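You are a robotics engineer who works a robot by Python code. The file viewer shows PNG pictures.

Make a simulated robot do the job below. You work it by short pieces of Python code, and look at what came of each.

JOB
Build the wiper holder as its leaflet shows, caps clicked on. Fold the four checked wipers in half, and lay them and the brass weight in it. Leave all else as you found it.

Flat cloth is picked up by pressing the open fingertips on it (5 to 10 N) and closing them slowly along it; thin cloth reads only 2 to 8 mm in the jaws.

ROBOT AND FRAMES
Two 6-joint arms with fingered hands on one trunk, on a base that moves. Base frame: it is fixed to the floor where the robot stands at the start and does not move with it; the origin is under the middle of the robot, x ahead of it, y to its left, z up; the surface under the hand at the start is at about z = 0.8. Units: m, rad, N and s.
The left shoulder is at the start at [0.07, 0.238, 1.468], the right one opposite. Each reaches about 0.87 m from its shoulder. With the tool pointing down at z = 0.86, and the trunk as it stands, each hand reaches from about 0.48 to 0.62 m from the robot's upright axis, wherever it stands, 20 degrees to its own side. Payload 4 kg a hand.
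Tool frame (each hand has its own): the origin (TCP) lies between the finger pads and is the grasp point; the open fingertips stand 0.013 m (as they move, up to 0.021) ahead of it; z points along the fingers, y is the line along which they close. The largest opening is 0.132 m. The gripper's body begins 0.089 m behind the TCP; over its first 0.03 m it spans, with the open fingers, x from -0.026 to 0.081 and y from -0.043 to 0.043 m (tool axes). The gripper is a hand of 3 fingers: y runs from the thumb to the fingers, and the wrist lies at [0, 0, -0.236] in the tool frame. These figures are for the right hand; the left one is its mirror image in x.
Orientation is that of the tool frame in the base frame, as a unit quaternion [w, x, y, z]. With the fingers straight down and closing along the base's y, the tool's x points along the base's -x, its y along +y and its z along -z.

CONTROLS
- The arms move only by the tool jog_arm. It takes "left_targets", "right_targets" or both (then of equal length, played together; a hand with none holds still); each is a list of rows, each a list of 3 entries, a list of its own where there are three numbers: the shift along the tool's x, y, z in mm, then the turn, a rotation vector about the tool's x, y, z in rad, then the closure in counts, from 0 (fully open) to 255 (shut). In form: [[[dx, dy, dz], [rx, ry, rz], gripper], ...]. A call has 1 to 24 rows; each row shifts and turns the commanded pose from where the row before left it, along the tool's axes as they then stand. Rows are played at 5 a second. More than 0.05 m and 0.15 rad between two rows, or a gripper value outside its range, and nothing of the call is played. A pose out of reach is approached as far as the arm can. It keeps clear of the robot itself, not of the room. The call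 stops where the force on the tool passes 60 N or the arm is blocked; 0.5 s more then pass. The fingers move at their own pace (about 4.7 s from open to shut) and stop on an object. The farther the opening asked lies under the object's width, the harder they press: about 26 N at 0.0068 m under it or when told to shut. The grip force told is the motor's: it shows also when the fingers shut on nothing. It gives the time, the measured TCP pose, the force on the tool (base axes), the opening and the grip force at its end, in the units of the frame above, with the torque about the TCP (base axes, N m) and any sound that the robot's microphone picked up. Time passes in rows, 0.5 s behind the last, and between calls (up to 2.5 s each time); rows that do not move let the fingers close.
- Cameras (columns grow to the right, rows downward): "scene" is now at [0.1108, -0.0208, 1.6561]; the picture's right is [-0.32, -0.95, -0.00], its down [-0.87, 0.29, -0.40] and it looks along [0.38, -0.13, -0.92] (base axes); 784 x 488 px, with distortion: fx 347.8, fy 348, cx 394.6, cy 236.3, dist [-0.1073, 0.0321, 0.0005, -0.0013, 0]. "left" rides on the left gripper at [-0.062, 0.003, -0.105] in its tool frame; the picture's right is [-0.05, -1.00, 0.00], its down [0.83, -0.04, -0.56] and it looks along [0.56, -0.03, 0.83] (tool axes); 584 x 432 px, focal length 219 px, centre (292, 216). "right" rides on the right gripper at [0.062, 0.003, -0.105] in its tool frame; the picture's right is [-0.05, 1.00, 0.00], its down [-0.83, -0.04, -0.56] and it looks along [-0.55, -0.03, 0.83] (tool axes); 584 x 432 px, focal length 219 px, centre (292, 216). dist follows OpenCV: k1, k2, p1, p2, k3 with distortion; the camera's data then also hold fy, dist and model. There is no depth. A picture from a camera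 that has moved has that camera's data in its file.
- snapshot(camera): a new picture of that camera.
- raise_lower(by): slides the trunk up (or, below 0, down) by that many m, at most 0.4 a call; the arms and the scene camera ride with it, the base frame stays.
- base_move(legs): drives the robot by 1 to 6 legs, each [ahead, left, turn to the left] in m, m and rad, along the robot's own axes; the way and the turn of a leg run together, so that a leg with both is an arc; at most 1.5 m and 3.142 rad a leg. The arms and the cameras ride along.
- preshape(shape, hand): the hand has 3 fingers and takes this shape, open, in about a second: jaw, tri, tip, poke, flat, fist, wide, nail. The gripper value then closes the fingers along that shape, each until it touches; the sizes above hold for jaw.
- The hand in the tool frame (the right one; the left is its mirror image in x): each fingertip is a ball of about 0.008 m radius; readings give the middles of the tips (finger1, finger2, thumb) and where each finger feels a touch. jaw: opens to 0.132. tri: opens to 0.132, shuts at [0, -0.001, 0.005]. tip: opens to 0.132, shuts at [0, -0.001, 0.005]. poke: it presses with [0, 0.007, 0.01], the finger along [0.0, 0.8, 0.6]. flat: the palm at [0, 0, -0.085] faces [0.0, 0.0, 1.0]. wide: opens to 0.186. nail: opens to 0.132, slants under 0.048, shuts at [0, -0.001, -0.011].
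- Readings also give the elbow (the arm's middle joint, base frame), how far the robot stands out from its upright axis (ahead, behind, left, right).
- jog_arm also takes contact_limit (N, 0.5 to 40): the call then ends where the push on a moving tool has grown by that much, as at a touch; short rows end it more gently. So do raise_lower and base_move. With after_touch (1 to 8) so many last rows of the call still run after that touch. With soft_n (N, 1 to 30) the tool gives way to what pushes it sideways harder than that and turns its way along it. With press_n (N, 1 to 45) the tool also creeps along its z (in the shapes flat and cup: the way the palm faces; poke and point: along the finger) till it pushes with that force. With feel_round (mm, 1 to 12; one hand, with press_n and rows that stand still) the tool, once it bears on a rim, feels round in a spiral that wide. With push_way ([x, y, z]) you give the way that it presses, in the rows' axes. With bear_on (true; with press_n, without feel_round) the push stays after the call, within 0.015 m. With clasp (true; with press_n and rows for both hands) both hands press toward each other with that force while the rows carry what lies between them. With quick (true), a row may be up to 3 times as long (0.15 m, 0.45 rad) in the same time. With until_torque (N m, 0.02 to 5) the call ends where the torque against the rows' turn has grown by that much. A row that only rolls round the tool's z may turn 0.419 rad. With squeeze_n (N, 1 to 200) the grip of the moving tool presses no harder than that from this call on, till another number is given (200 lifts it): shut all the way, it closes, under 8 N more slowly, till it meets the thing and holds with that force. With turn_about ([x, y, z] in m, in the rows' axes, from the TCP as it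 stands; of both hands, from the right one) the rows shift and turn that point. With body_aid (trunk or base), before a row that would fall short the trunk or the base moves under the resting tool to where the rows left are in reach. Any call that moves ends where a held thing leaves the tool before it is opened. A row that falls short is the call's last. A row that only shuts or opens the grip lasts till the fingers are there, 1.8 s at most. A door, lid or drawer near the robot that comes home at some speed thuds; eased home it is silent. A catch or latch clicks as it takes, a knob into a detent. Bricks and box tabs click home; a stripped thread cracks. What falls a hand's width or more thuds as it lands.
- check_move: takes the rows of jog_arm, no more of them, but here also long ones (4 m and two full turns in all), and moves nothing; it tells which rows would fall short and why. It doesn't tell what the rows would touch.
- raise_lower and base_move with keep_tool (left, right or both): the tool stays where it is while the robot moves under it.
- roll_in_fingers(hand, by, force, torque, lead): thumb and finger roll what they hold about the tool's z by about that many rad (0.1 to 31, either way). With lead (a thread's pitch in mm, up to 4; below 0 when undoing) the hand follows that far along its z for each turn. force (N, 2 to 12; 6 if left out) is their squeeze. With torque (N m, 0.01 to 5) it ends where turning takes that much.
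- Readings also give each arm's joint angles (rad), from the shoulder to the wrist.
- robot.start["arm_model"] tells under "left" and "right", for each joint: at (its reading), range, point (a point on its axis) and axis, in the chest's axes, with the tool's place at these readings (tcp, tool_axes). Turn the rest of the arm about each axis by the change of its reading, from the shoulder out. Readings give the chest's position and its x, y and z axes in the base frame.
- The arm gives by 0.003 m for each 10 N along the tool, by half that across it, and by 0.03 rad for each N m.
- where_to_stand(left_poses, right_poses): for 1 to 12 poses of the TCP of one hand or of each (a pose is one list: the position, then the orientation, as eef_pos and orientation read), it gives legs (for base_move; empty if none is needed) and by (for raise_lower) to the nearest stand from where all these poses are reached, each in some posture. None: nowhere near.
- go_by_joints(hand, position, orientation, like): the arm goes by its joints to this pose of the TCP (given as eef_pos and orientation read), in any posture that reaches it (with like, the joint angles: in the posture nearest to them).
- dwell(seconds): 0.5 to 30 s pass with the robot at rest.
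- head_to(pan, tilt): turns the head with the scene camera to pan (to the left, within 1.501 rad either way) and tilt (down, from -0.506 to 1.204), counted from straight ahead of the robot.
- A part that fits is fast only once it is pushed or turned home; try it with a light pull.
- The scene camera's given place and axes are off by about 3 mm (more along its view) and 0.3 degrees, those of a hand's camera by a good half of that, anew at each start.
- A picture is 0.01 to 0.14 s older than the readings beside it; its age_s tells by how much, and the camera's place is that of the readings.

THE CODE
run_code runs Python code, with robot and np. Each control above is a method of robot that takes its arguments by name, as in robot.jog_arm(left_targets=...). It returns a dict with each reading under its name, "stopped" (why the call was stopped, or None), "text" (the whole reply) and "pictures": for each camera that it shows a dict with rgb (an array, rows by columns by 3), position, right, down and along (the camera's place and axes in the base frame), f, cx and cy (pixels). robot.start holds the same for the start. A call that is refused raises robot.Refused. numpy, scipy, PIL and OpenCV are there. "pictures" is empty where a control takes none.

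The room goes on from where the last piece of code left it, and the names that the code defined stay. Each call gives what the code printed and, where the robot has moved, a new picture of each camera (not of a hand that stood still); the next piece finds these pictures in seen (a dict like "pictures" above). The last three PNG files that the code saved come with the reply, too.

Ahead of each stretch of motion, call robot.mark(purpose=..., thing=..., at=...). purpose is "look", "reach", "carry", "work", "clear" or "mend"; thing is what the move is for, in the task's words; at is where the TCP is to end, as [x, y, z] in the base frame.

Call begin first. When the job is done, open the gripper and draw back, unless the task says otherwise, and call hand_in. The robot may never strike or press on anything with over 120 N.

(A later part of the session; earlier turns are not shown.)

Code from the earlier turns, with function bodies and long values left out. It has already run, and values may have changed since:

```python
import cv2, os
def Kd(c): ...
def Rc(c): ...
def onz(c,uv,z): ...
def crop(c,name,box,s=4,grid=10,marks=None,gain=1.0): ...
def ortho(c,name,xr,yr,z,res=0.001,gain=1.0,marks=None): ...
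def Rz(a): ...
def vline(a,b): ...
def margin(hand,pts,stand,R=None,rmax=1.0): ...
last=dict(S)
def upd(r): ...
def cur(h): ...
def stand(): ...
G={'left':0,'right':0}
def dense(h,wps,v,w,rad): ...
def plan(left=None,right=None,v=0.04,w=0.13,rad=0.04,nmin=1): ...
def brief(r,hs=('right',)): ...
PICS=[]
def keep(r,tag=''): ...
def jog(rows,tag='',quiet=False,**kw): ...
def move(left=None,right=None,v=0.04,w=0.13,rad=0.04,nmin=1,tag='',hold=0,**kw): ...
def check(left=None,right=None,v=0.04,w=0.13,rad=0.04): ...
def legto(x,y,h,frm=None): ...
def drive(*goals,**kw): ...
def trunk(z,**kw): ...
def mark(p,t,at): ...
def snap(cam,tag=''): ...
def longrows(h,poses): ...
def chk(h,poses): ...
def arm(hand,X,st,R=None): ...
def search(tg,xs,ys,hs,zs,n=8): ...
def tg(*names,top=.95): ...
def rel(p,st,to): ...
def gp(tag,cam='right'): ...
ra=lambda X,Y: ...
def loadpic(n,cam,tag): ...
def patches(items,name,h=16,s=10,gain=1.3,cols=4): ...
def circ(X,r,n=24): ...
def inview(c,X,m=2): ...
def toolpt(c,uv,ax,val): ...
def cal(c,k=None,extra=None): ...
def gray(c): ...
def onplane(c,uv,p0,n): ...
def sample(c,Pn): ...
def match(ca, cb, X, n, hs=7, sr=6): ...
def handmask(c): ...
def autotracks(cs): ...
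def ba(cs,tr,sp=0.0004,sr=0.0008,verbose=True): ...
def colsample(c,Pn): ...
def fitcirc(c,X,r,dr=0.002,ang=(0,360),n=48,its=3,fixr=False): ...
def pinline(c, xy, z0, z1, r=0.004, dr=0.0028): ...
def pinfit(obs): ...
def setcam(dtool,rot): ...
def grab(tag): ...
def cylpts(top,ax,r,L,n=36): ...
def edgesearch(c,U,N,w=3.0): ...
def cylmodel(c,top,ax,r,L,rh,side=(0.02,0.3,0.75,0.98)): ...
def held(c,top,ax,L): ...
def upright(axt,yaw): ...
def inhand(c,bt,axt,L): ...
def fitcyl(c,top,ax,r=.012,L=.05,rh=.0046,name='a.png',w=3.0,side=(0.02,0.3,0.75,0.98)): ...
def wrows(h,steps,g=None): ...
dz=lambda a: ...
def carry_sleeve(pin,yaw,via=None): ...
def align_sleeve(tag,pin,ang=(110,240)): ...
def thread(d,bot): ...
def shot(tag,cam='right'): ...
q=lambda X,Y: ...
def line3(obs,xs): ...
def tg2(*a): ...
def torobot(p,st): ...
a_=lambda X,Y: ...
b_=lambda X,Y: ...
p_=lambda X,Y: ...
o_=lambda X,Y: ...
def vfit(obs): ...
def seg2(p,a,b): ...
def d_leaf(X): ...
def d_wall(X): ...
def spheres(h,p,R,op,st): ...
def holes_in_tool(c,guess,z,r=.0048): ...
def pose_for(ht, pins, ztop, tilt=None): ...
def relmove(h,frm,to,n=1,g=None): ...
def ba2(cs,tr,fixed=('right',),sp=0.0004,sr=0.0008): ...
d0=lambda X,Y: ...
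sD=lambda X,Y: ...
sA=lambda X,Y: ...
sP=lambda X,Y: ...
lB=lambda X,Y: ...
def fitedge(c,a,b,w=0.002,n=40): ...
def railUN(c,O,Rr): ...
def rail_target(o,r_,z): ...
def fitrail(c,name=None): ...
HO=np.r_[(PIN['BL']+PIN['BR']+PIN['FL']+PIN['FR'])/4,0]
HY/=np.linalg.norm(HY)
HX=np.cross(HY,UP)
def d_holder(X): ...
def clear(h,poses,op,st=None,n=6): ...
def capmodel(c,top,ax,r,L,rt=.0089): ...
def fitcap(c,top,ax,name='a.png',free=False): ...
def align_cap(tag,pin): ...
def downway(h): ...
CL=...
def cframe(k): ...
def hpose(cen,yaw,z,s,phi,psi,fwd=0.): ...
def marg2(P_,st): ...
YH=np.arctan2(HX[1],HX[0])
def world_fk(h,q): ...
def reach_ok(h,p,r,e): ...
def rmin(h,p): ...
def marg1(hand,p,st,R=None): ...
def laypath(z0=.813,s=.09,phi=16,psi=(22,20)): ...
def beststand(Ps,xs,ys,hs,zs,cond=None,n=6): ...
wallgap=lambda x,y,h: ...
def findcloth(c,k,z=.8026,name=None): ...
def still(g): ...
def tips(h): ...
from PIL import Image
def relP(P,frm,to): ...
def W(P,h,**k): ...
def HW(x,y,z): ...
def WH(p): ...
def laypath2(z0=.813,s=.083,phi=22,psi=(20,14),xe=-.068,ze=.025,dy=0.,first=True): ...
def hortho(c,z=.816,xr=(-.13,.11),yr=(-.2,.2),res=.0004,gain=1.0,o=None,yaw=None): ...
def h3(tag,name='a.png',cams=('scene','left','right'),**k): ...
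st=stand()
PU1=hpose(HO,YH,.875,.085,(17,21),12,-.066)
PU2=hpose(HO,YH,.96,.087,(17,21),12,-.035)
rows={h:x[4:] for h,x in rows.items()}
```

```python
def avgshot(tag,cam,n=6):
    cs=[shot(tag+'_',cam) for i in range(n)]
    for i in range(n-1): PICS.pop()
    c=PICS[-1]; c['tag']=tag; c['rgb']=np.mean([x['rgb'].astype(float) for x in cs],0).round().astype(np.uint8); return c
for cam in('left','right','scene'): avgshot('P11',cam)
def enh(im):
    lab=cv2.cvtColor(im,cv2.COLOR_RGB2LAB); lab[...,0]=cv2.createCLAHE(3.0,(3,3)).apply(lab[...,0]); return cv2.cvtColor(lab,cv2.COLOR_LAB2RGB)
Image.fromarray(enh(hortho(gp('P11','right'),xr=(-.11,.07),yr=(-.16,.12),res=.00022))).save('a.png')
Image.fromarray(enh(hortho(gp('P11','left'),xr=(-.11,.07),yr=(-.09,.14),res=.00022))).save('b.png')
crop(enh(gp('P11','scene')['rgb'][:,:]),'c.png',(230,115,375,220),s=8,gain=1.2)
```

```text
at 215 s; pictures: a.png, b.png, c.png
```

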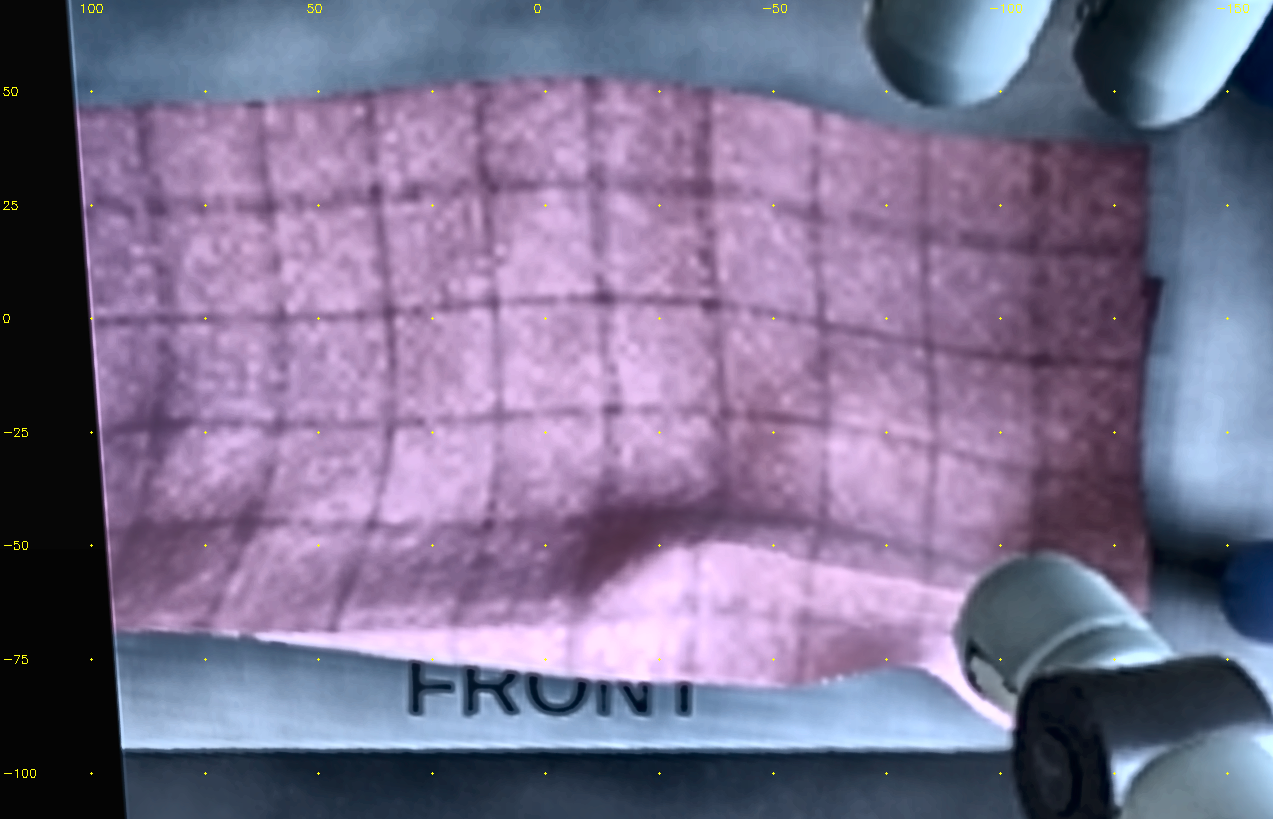

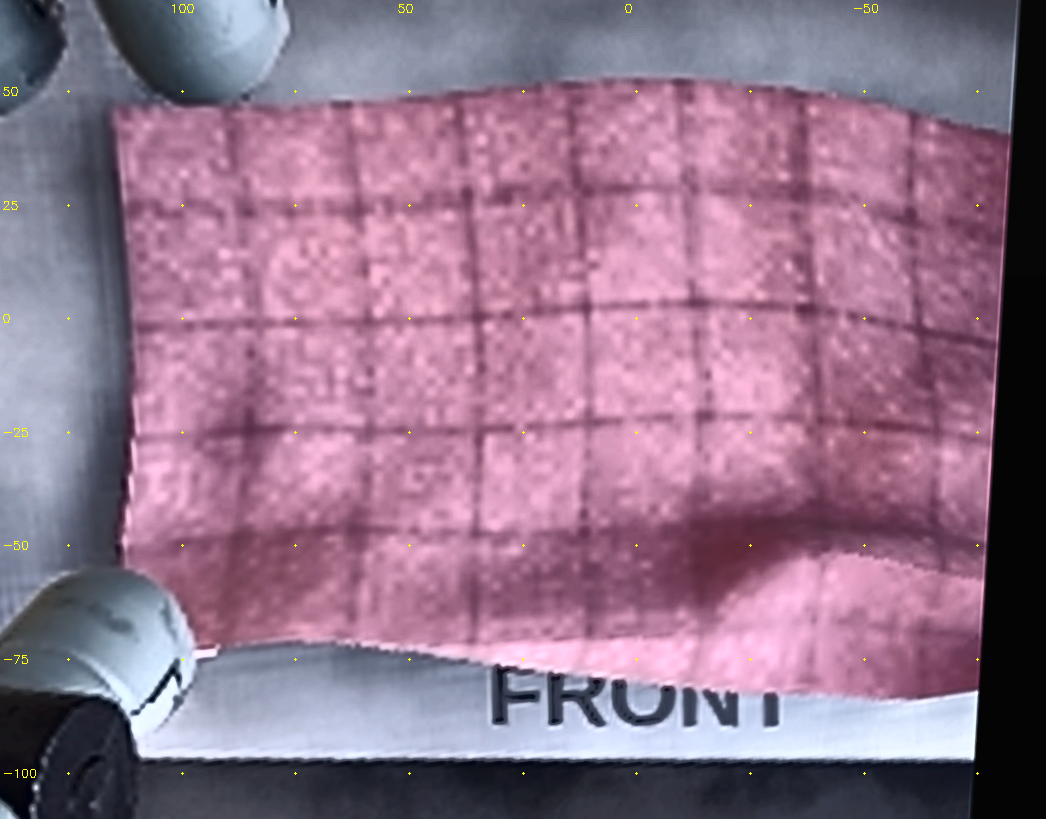

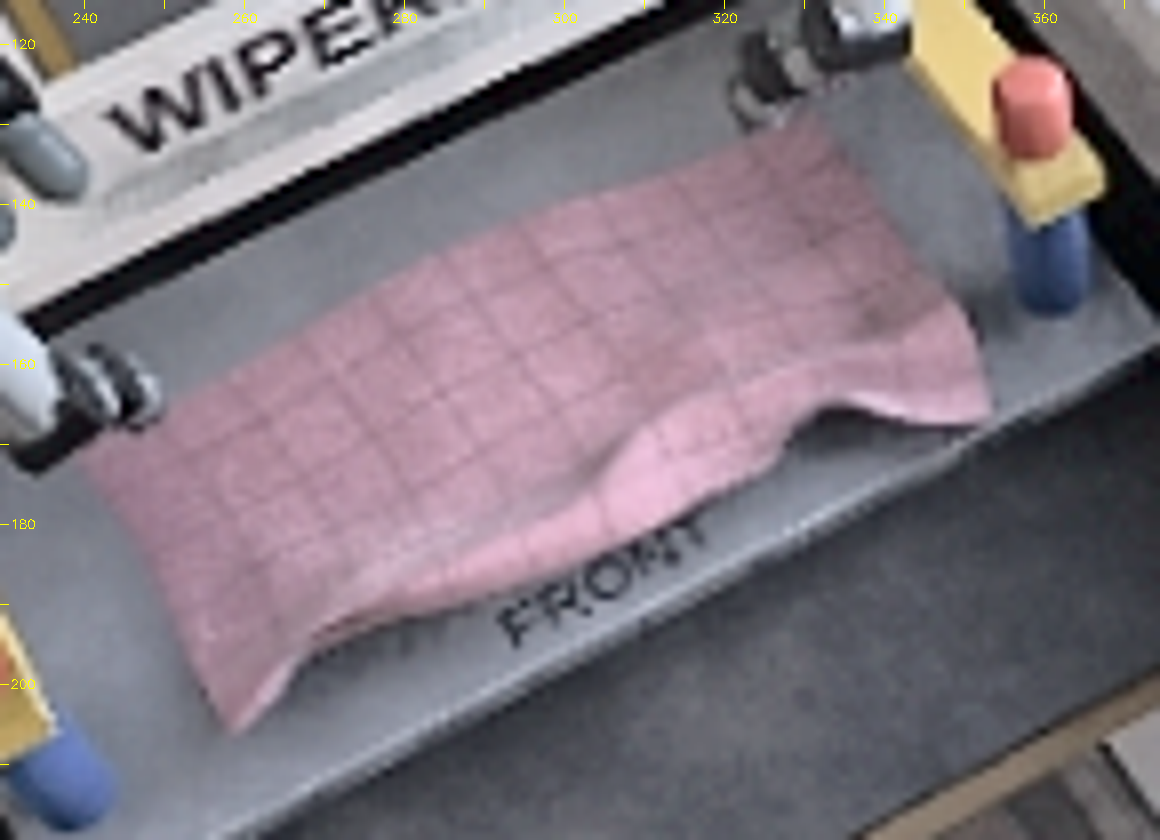

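```python
st=stand(); print(last['right_fingertips'])
th=np.array(last['right_fingertips'][2])
def thumbpose(x,y,z,phi,psi):
    R=hpose(HO,YH,z,0,phi,psi)['right'][1]; return HW(x,y,z)-R@th,R
for phi,psi,x,y in((21,22,-.045,-.085),(18,22,-.045,-.09),(18,18,-.048,-.09),(15,20,-.045,-.10),(21,18,-.048,-.085)):
    A0=thumbpose(x,y,.825,phi,psi); A1=thumbpose(x-.02,y,.825,phi,psi); A2=thumbpose(x,y,.86,phi,psi)
    print(phi,psi,x,y,WH(A0[0]).round(3),[round(marg1('right',a[0],st,a[1]),3) for a in(A0,A1,A2)]); clear('right',[A0,A1,A2],0.044,st,n=5)
```

```text
[[0.0117, 0.0303, 0.0055], [-0.0122, 0.0304, 0.0055], [-0.0002, -0.0309, 0.0044]]
21 22 -0.045 -0.085 [-0.018 -0.086  0.84 ] [np.float64(0.052), np.float64(0.024), np.float64(0.04)]
[(0.0143, ('holder', 'palm'), 0), (0.0228, ('holder', 'pip'), 0), (0.0229, ('holder', 'mid'), 0), (0.0234, ('holder', 'prox'), 0), (0.0263, ('holder', 'dip'), 0)]
18 22 -0.045 -0.09 [-0.018 -0.091  0.841] [np.float64(0.035), np.float64(0.007), np.float64(0.023)]
[(0.0162, ('holder', 'palm'), 0), (0.0206, ('holder', 'mid'), 0), (0.023, ('holder', 'prox'), 0), (0.0235, ('holder', 'pip'), 0), (0.0249, ('holder', 'dip'), 0)]
18 18 -0.048 -0.09 [-0.02  -0.091  0.839] [np.float64(0.053), np.float64(0.023), np.float64(0.041)]
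[(0.0169, ('holder', 'palm'), 0), (0.0197, ('holder', 'mid'), 0), (0.0204, ('holder', 'pip'), 0), (0.0239, ('holder', 'prox'), 0), (0.0249, ('holder', 'dip'), 0)]
15 20 -0.045 -0.1 [-0.017 -0.101  0.84 ] [np.float64(0.039), np.float64(0.01), np.float64(0.027)]
[(0.0126, ('holder', 'mid'), 1), (0.015, ('holder', 'palm'), 0), (0.016, ('holder', 'dip'), 0), (0.0179, ('holder', 'pip'), 0), (0.0188, ('holder', 'prox'), 0)]
21 18 -0.048 -0.085 [-0.02  -0.086  0.839] [np.float64(0.07), np.float64(0.04), np.float64(0.057)]
[(0.015, ('holder', 'palm'), 0), (0.0196, ('holder', 'pip'), 0), (0.022, ('holder', 'mid'), 0), (0.0242, ('holder', 'prox'), 0), (0.0274, ('holder', 'dip'), 0)]
at 215 s; pictures: none, as the robot has not moved
```

```python
A2=thumbpose(-.048,-.09,.875,18,18); A0=thumbpose(-.045,-.09,.832,18,18)
mark('mend','pink wiper',A0[0]-0.02*np.r_[HX[:2],0])
r=move(right=[dict(p=A2[0],R=A2[1],v=.03),dict(p=A0[0],R=A0[1],v=.015)],rad=.02)
shot('P12','right'); shot('P12','left')
hx3=np.r_[HX[:2],0]
if not r['stopped']:
    r=jog({'right':[still(170)]*5+wrows('right',[-0.005*hx3]*4)},press_n=3,push_way=downway('right'))
    print(WH(cur('right')[0]))
    for cam in('left','right','scene'): shot('P13',cam)
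    h3('P13',res=.0005)
```

```text
t 217.4 stopped: None
  right [ 0.3552 -0.3252  0.8449] rpy [ 0.33   0.297 -1.582] F [-0.1, 1.0, -0.5] T [-0.12, -0.06, -0.06] open 0.0437 grip 0.0
  | right joints allow a turn about the tool's z of: [3.142, -2.793]
t 219.6 stopped: None
  right [ 0.3352 -0.3232  0.8371] rpy [ 0.331  0.295 -1.582] F [0.6, 0.4, 3.0] T [-0.06, 0.02, -0.04] open 0.044 grip 0.1
  | right joints allow a turn about the tool's z of: [3.142, -2.793]
[-0.0369 -0.0911  0.8371]
at 220 s; pictures: scene, right, a.png
```

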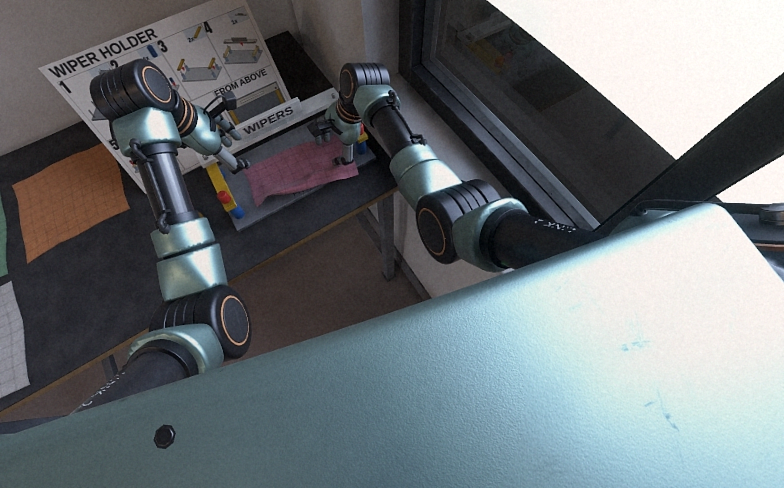

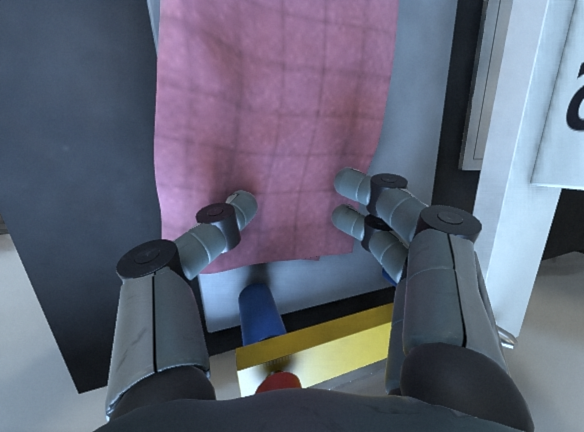

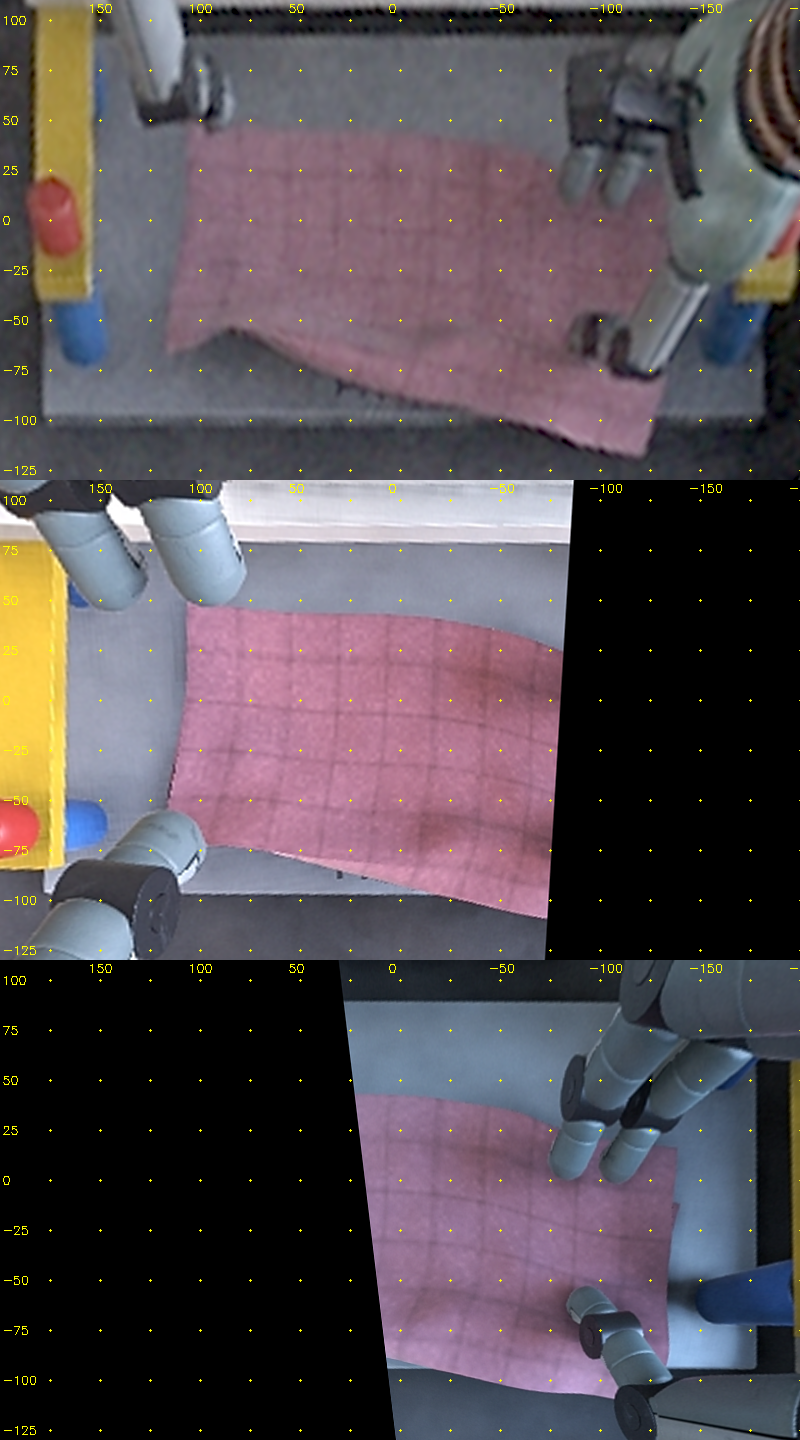

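```python
p,R=cur('right'); st=stand()
hy3=np.r_[HY[:2],0]
stp=0.030*hx3+0.006*hy3
clear('right',[(p+stp,R),(p+stp+[0,0,.02],R),(p+stp+[0,0,.05]-0.01*hx3,R)],0.044,st,n=5)
mark('mend','pink wiper',p+stp)
r=jog({'right':wrows('right',[stp/5]*5)},press_n=3,push_way=downway('right'))
print(WH(cur('right')[0]))
for cam in('left','right','scene'): shot('P14',cam)
h3('P14',res=.0005)
```

```text
[(0.0077, ('holder', 'pip'), 0), (0.0093, ('holder', 'mid'), 0), (0.0131, ('holder', 'dip'), 1), (0.0198, ('holder', 'tip'), 1), (0.02, ('holder', 'palm'), 0)]
t 221.1 stopped: None
  right [ 0.3651 -0.3209  0.8377] rpy [ 0.327  0.297 -1.582] F [-1.1, 0.6, 2.4] T [-0.06, -0.02, -0.06] open 0.0447 grip 0.0
  | right joints allow a turn about the tool's z of: [3.142, -2.793]
[-0.0075 -0.0854  0.8377]
at 221 s; pictures: scene, right, a.png
```

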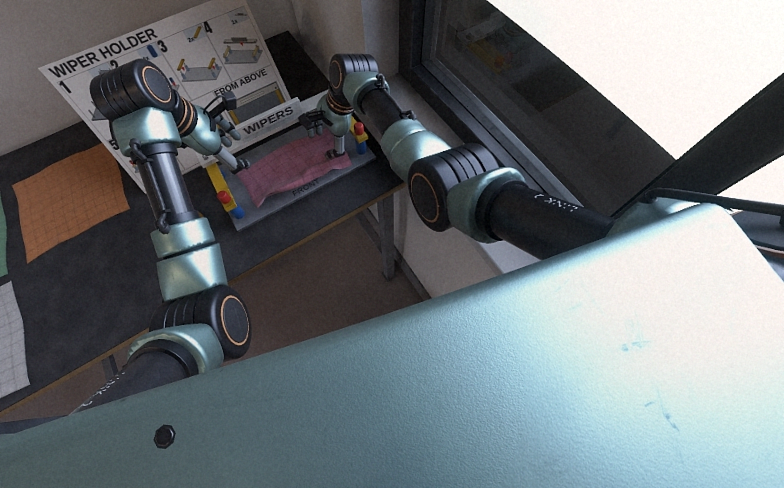

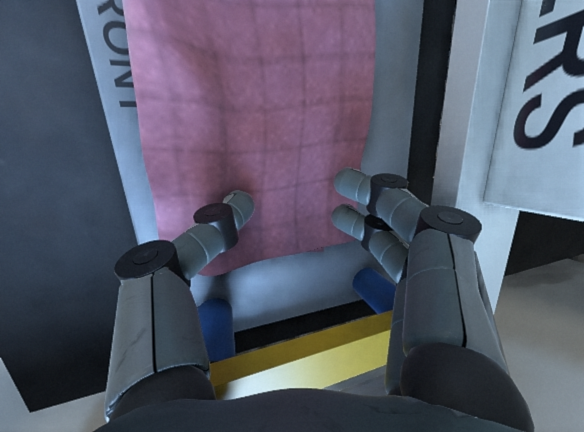

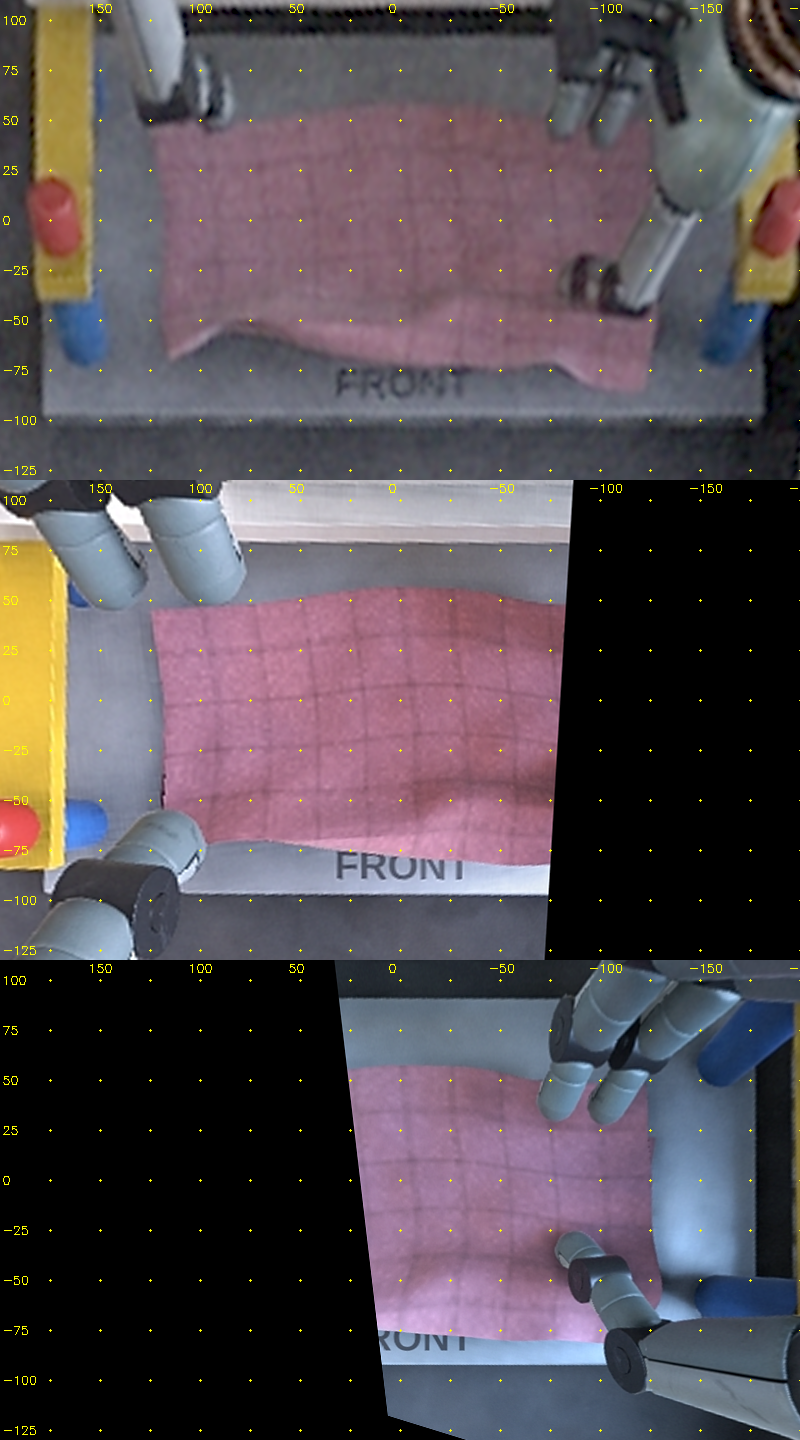

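```python
c=gp('P5','left'); print('dustpan',onz(c,(545,410),0.0),onz(c,(510,410),0.0))
ortho(gp('P5','scene'),'a.png',(-0.6,1.2),(-0.6,1.6),0.0,res=.0025,gain=1.6)
ortho(gp('P5','left'),'b.png',(-0.8,1.0),(0.0,2.2),0.0,res=.0025)
cenW,ywW=np.array([0.428,0.556]),-0.097
print(cframe('white'),CL['white'])
for phi in(0,4,8):
    for dist in(.58,.59,.60,.61,.62):
      for zc in (1.28,1.31):
        d=np.array([np.cos(ywW),np.sin(ywW)]); l=np.array([-d[1],d[0]])
        s_=(*(cenW-dist*d+.008*l),ywW,zc)
        print(phi,dist,zc,marg2(hpose(cenW,ywW,.815,.1,phi,1),s_),marg2(hpose(cenW,ywW,.86,.1,phi+2,3),s_))
```

```text
dustpan [-0.8935  2.16    0.    ] [-0.7053  2.1877  0.    ]
(array([0.4283, 0.5555]), np.float64(-0.0967770351821993)) [(0.566, 0.667), (0.542, 0.419), (0.291, 0.444), (0.314, 0.692)]
0 0.58 1.28 [-0.027, -0.041] [-0.042, -0.052]
0 0.58 1.31 [-0.014, -0.03] [-0.035, -0.047]
0 0.59 1.28 [-0.006, -0.022] [-0.021, -0.033]
0 0.59 1.31 [0.007, -0.011] [-0.014, -0.028]
0 0.6 1.28 [0.016, -0.003] [-0.0, -0.015]
0 0.6 1.31 [0.03, 0.009] [0.006, -0.009]
0 0.61 1.28 [0.039, 0.017] [0.021, 0.004]
0 0.61 1.31 [0.054, 0.029] [0.027, 0.009]
0 0.62 1.28 [0.062, 0.037] [0.043, 0.023]
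0 0.62 1.31 [0.054, 0.051] [0.049, 0.028]
4 0.58 1.28 [0.0, -0.013] [-0.011, -0.02]
4 0.58 1.31 [0.011, -0.003] [-0.005, -0.016]
4 0.59 1.28 [0.02, 0.005] [0.009, -0.002]
4 0.59 1.31 [0.031, 0.015] [0.014, 0.002]
4 0.6 1.28 [0.04, 0.023] [0.028, 0.015]
4 0.6 1.31 [0.052, 0.033] [0.033, 0.019]
4 0.61 1.28 [0.062, 0.042] [0.048, 0.033]
4 0.61 1.31 [0.075, 0.053] [0.053, 0.037]
4 0.62 1.28 [0.084, 0.061] [0.069, 0.05]
4 0.62 1.31 [0.065, 0.073] [0.074, 0.055]
8 0.58 1.28 [0.029, 0.017] [0.022, 0.014]
8 0.58 1.31 [0.038, 0.025] [0.025, 0.016]
8 0.59 1.28 [0.048, 0.034] [0.04, 0.03]
8 0.59 1.31 [0.057, 0.042] [0.044, 0.033]
8 0.6 1.28 [0.067, 0.051] [0.058, 0.046]
8 0.6 1.31 [0.077, 0.06] [0.062, 0.049]
8 0.61 1.28 [0.087, 0.068] [0.077, 0.063]
8 0.61 1.31 [0.098, 0.078] [0.08, 0.066]
8 0.62 1.28 [0.108, 0.086] [0.096, 0.079]
8 0.62 1.31 [0.072, 0.08] [0.1, 0.082]
at 221 s; pictures: a.png, b.png
```

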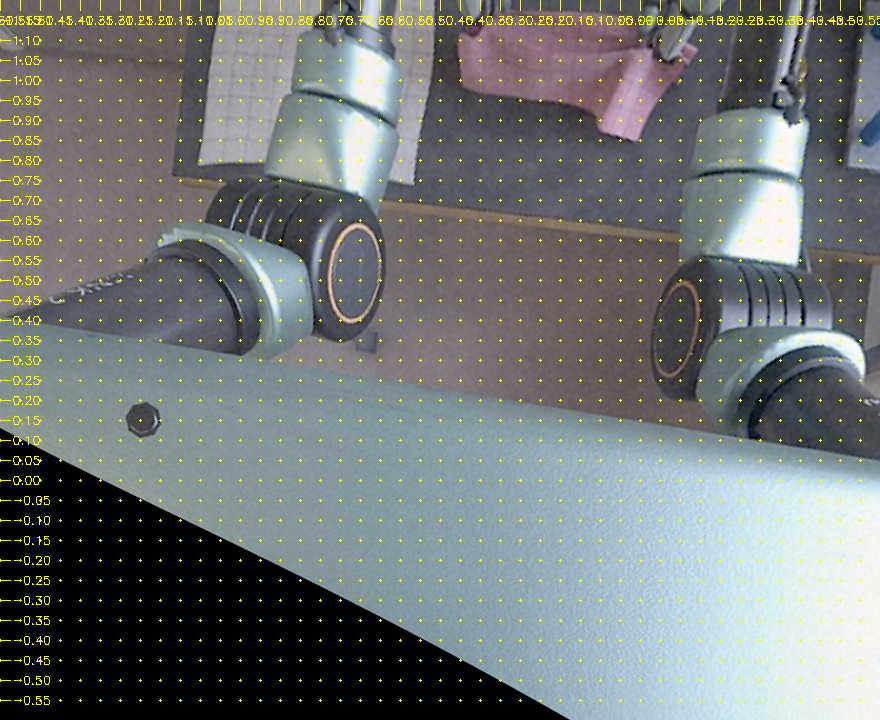

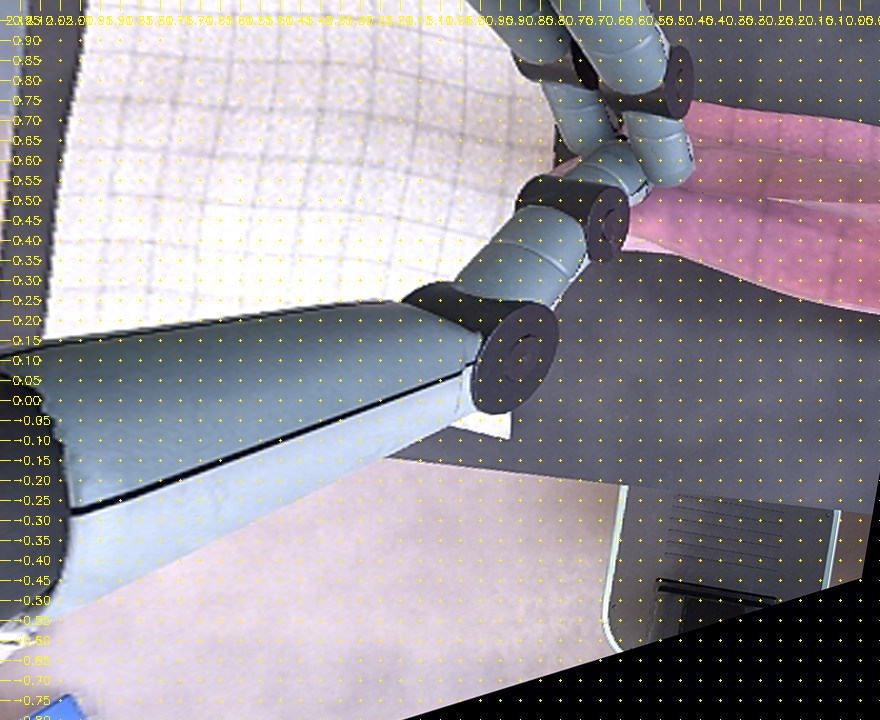

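```python
def pstand(cen,yw,dist=.615,lat=.014):
    d=np.array([np.cos(yw),np.sin(yw)]); l=np.array([-d[1],d[0]]); return (*(np.array(cen)-dist*d+lat*l),yw)
p,R=cur('right')
PU2=hpose(HO,YH,.96,.10,(17,18),12,-.035)
mark('clear','pink wiper',PU2['right'][0])
r=move(right=[dict(p=p+[0,0,.02]-0.008*hx3,R=R,v=.02),dict(p=p+[0,0,.06]-0.025*hx3,R=R),W(PU2,'right')],v=.035,rad=.02)
for cam in('left','right','scene'): shot('P15',cam)
h3('P15',res=.0005)
if not r['stopped']:
    WS=pstand(cenW,ywW); print(WS)
    mark('reach','white wiper',hpose(cenW,ywW,.815,.1,2,1)['right'][0])
    r=drive(WS)
```

```text
t 222.7 stopped: None
  right [ 0.3357 -0.3324  0.9592] rpy [ 0.224  0.307 -1.627] F [-0.3, 0.5, -0.6] T [-0.04, -0.08, -0.04] open 0.043 grip 0.1
  | right joints allow a turn about the tool's z of: [2.967, -2.793]
(np.float64(-0.1827531289201496), np.float64(0.6294956836436474), -0.097)
t 226.6 stopped: None
  left [0.4324 0.6995 0.9591] rpy [ 0.218 -0.288 -1.495] F [-0.1, 0.3, -0.2] T [-0.06, -0.03, 0.01] open 0.0435 grip 0.2
  right [0.4591 0.5143 0.959 ] rpy [ 0.224  0.309 -1.366] F [-0.5, 0.5, -0.6] T [-0.03, -0.1, -0.04] open 0.043 grip 0.1
stand (-0.1796, 0.6264, -0.104, 1.3094) [0.71, 0.26, 0.3, 0.3]
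at 227 s; pictures: scene, right, left, a.png
```

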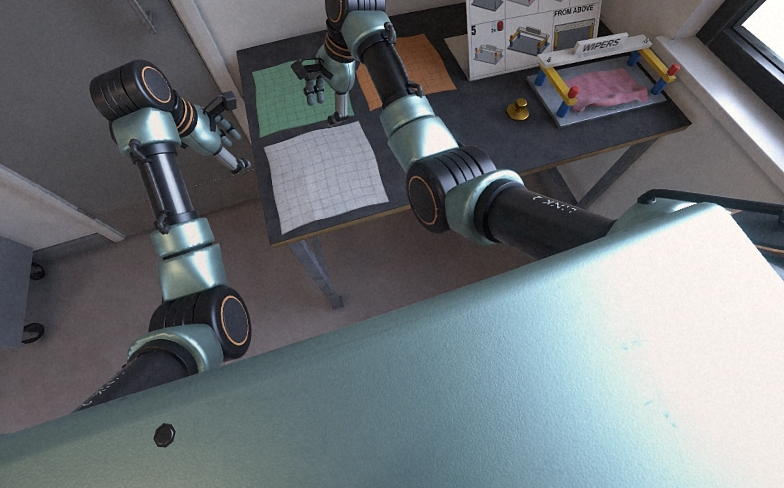

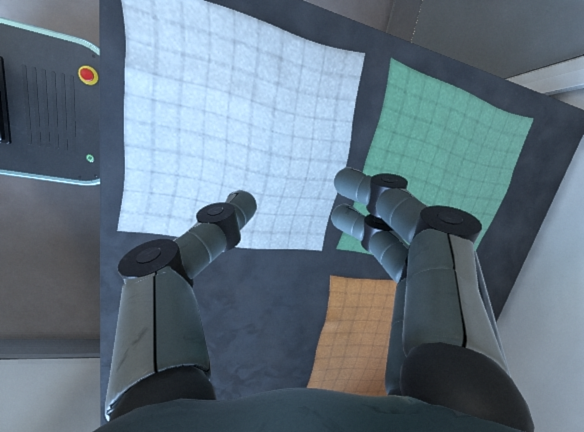

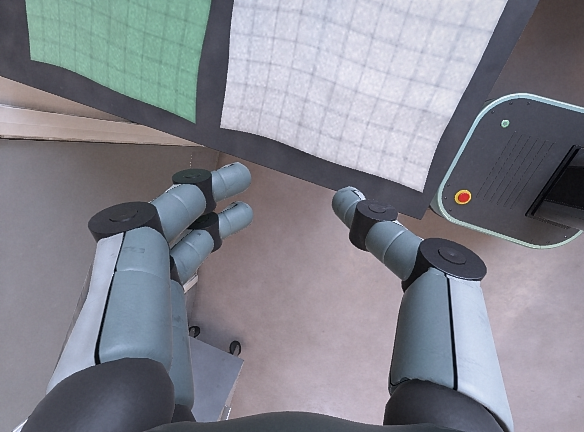

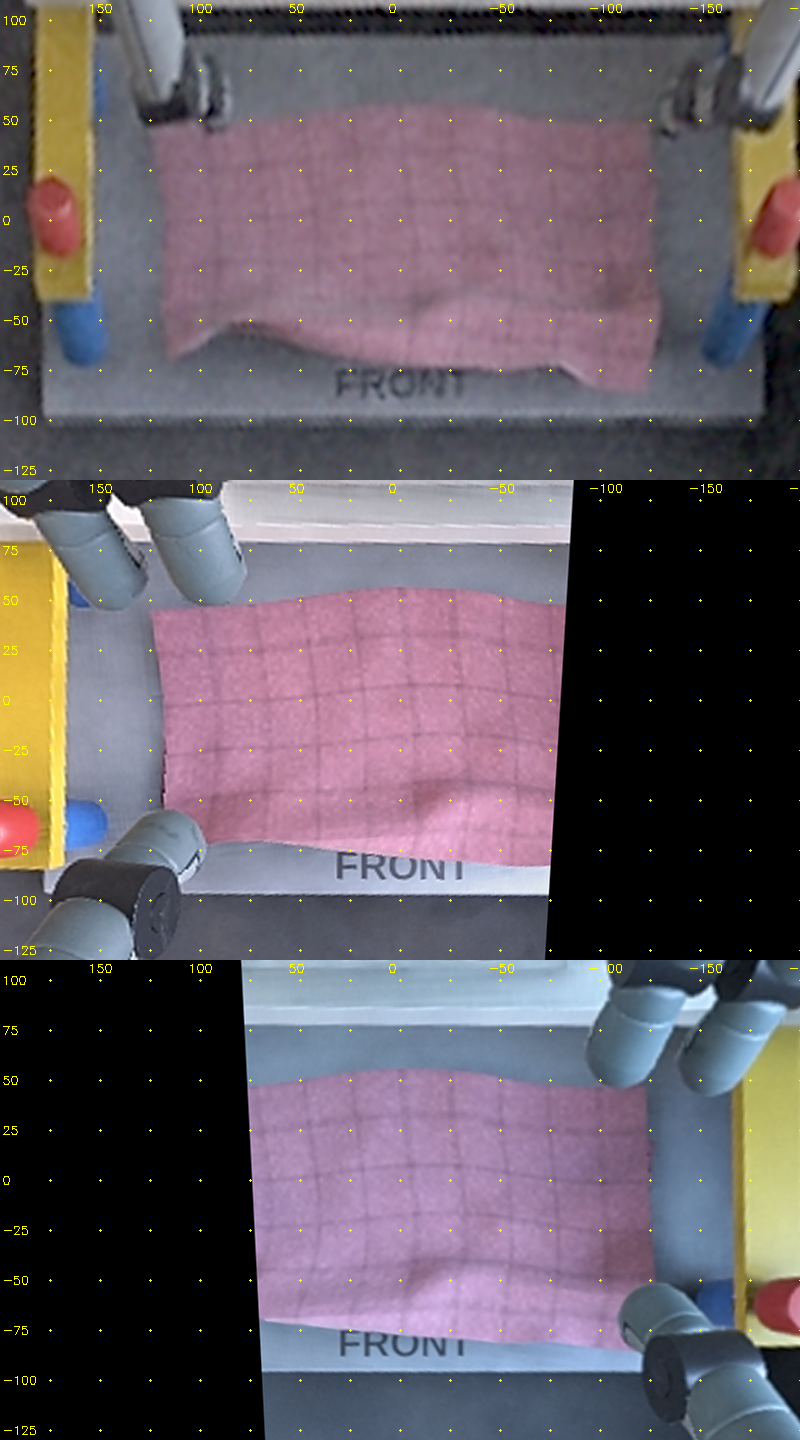

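```python
for cam in('left','right','scene'): avgshot('W0',cam,3)
def cview(tag,cen,yw,name='a.png',cams=('left','right'),z=.8026):
    Image.fromarray(np.hstack([enh(hortho(gp(tag,c),z=z,xr=(-.15,.15),yr=(-.15,.15),res=.0004,o=cen,yaw=yw)) for c in cams])).save(name)
cview('W0',cenW,ywW)
cview('W0',cenW,ywW,'b.png',('scene',))
```

```text
at 227 s; pictures: a.png, b.png
```

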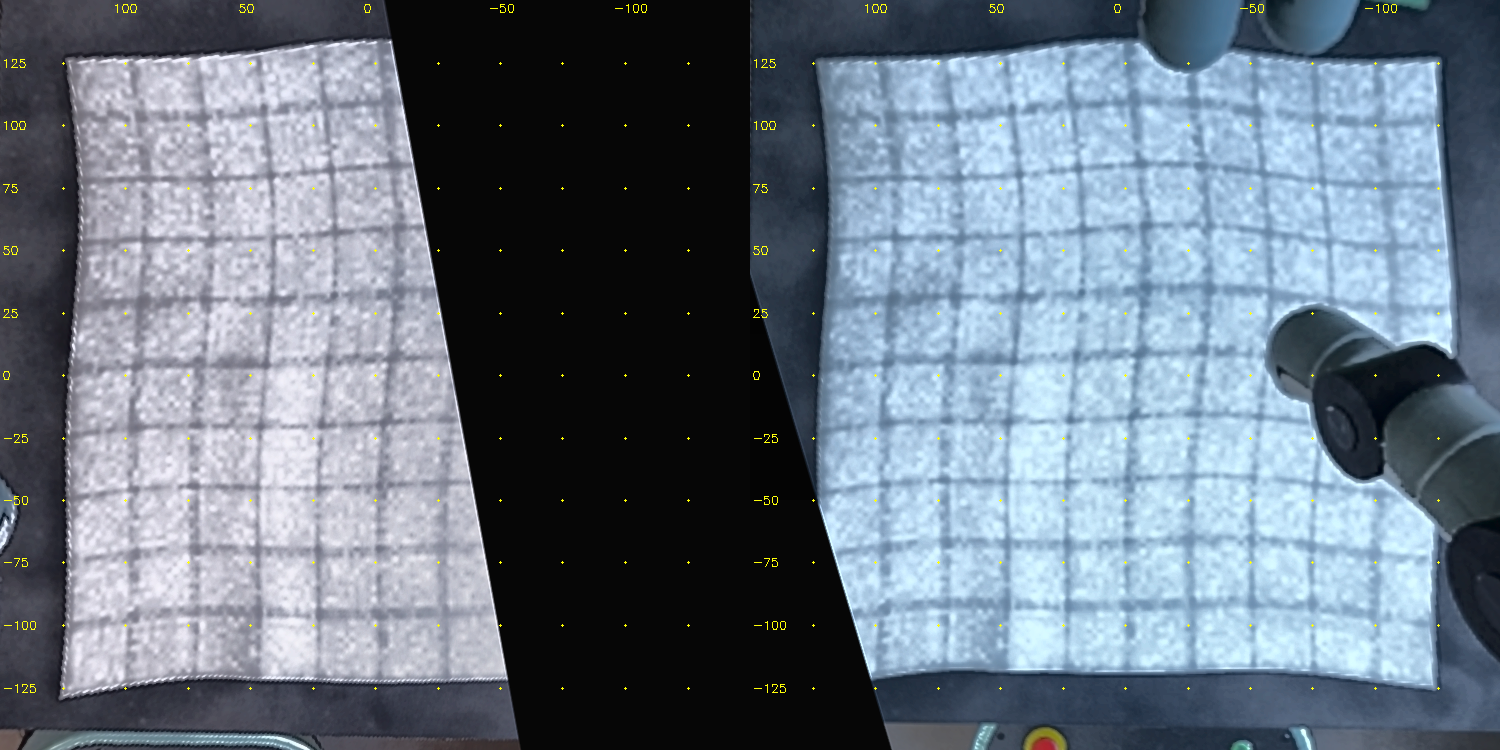

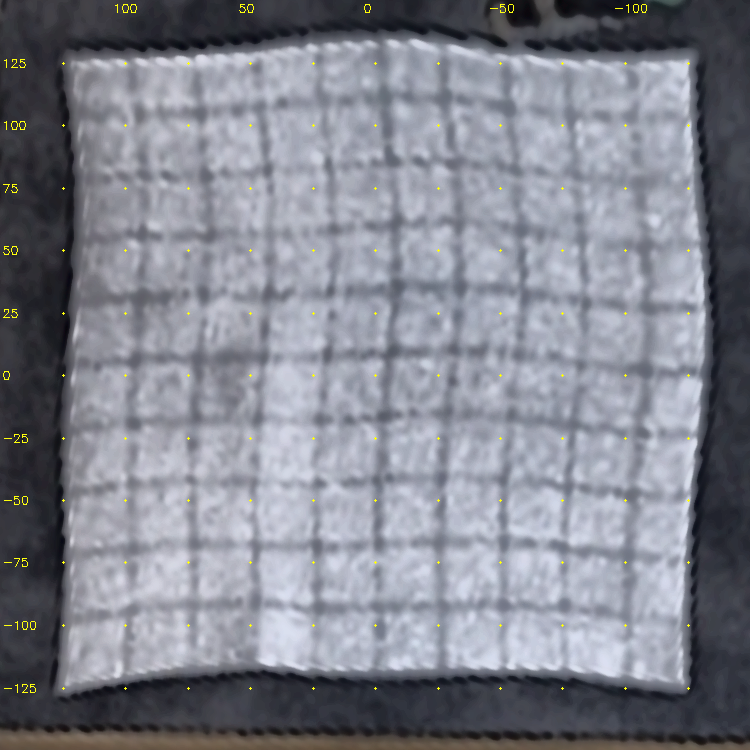

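```python
def off(cen,yw,x,y):
    d=np.array([np.cos(yw),np.sin(yw)]); return np.array(cen[:2])+x*d+y*np.array([-d[1],d[0]])
cen,yw=off(cenW,ywW,.003+.003,-.004),ywW+np.arctan2(-0.002,0.2)
st=stand()
Pa=hpose(cen,yw,.86,.1,3,2); Pb=hpose(cen,yw,.822,.1,2,1)
print(marg2(Pa,st),marg2(Pb,st),marg2(hpose(cen,yw,.813,.1,2,1),st))
mark('reach','white wiper',Pb['right'][0])
r=move(left=[W(Pa,'left',v=.035),W(Pb,'left',v=.018)],right=[W(Pa,'right',v=.035),W(Pb,'right',v=.018)],rad=.03)
def presson(n=5,f=6):
    return jog({h:[still(G[h])]*n for h in('left','right')},press_n=f)
if not r['stopped']:
    r=presson()
    print([l for l in r['text'].split('\n') if 'touch' in l or 'fingertips' in l or 'mean' in l])
    for cam in('left','right'): shot('W1',cam)
    cview('W1',cenW,ywW)
```

```text
[0.056, 0.042] [0.073, 0.056] [0.061, 0.061]
t 228.5 stopped: None
  left [0.4453 0.6509 0.8222] rpy [ 0.022 -0.038 -1.682] F [0.0, 0.0, -0.1] T [-0.01, -0.02, 0.02] open 0.0435 grip 0.1
  right [0.423  0.4523 0.8222] rpy [ 0.018  0.035 -1.675] F [-0.3, 0.4, -0.4] T [-0.06, -0.05, 0.01] open 0.043 grip 0.2
  | left joints allow a turn about the tool's z of: [3.142, -2.793]
  | right joints allow a turn about the tool's z of: [2.793, -3.142]
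t 230.0 stopped: None
  left [0.4448 0.6508 0.8144] rpy [ 0.02  -0.037 -1.682] F [-0.3, 1.4, 5.8] T [0.06, 0.15, 0.0] open 0.044 grip 0.0
  right [0.4235 0.4526 0.8152] rpy [ 0.021  0.035 -1.675] F [-0.2, 0.3, 6.2] T [-0.1, 0.07, 0.01] open 0.0445 grip 0.2
  | left_touch: [-, -, [0.0042, -0.0353, 0.0142]]
  | right_touch: [-, -, [-0.0059, -0.0355, 0.0135]]
  | left joints allow a turn about the tool's z of: [3.142, -2.793]
  | right joints allow a turn about the tool's z of: [2.793, -3.142]
['left_mean force: [-0.01, 0.6, 2.05]', 'left_fingertips: [[-0.011, 0.0304, 0.0055], [0.0121, 0.0297, 0.0047], [-0.0001, -0.0311, 0.0039]]', 'left_touch: [-, -, [0.0042, -0.0353, 0.0142]]', 'right_mean force: [-0.22, 0.28, 2.86]', 'right_fingertips: [[0.0117, 0.0303, 0.0055], [-0.0122, 0.0304, 0.0055], [-0.0005, -0.0307, 0.0035]]', 'right_touch: [-, -, [-0.0059, -0.0355, 0.0135]]']
at 230 s; pictures: scene, right, left, a.png
```

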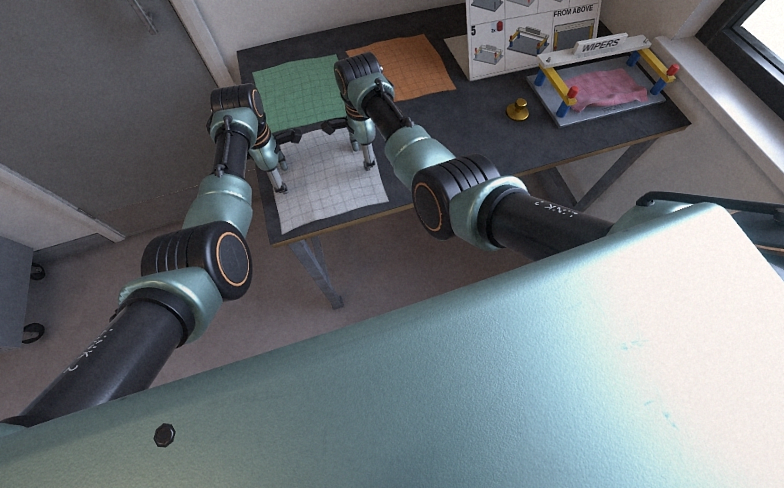

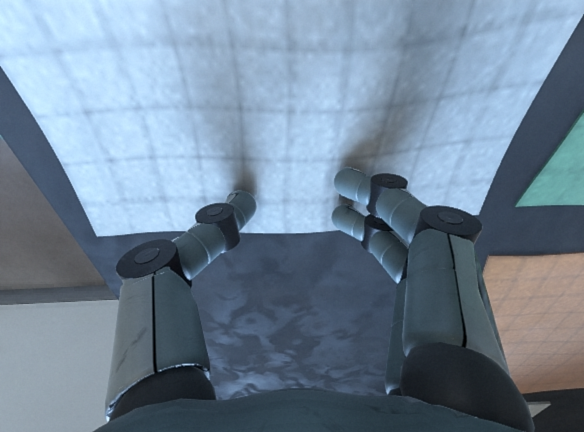

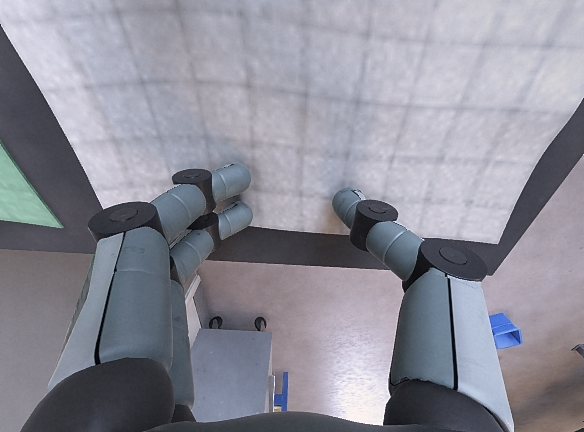

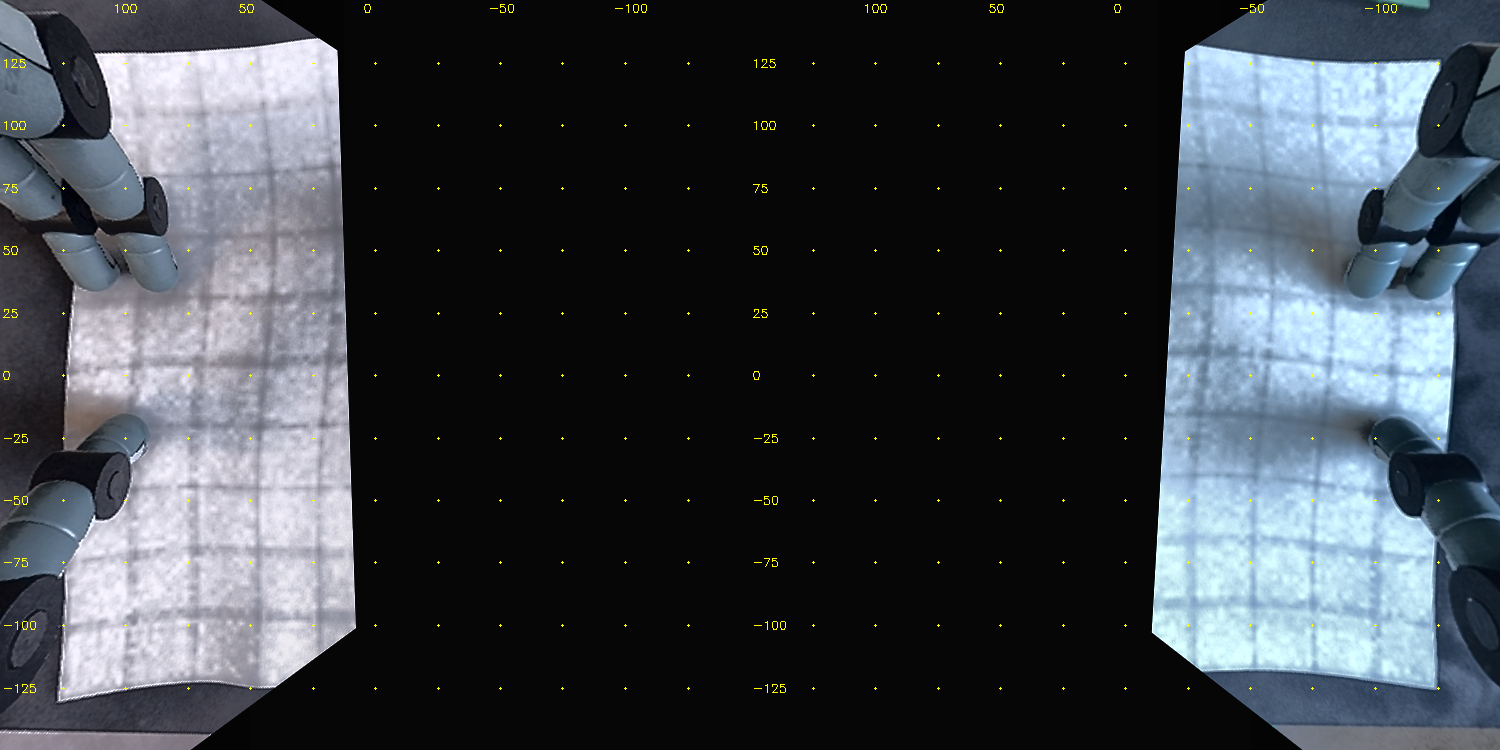

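```python
def level(dl,dr,n=2,f=6):
    rows={}
    for h,a in(('left',dl),('right',dr)):
        p,R=cur(h); l=np.array([-np.sin(yw),np.cos(yw),0]); rv=R.T@(-l*np.radians(a))
        rows[h]=[[[0,0,0],[float(x) for x in rv],G[h]]]+[still(G[h])]*n
    return jog(rows,press_n=f)
mark('work','white wiper',hpose(cen,yw,.815,.1,2,1)['right'][0])
r=level(-0.9,-0.6)
print([l for l in r['text'].split('\n') if 'touch' in l or 'fingertips' in l or 'mean' in l])
```

```text
t 231.1 stopped: None
  left [0.446  0.6507 0.8142] rpy [ 0.011 -0.039 -1.681] F [-0.4, 1.2, 5.5] T [0.04, -0.21, 0.05] open 0.0445 grip 0.0
  right [0.424  0.4526 0.8152] rpy [ 0.02   0.028 -1.674] F [-0.6, 0.9, 6.8] T [-0.15, -0.15, 0.03] open 0.0445 grip 0.0
  | right_touch: [-, -, [-0.0055, -0.0349, 0.0139]]
  | left joints allow a turn about the tool's z of: [3.142, -2.793]
  | right joints allow a turn about the tool's z of: [2.793, -3.142]
['left_mean force: [-0.21, 1.5, 5.4]', 'left_fingertips: [[-0.011, 0.0304, 0.0055], [0.0119, 0.0295, 0.0056], [-0.0001, -0.0311, 0.0039]]', 'right_mean force: [-0.09, 0.58, 6.39]', 'right_fingertips: [[0.0117, 0.0303, 0.0055], [-0.0121, 0.0288, 0.0049], [-0.0001, -0.0319, 0.0038]]', 'right_touch: [-, -, [-0.0055, -0.0349, 0.0139]]']
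at 231 s; pictures: scene
```

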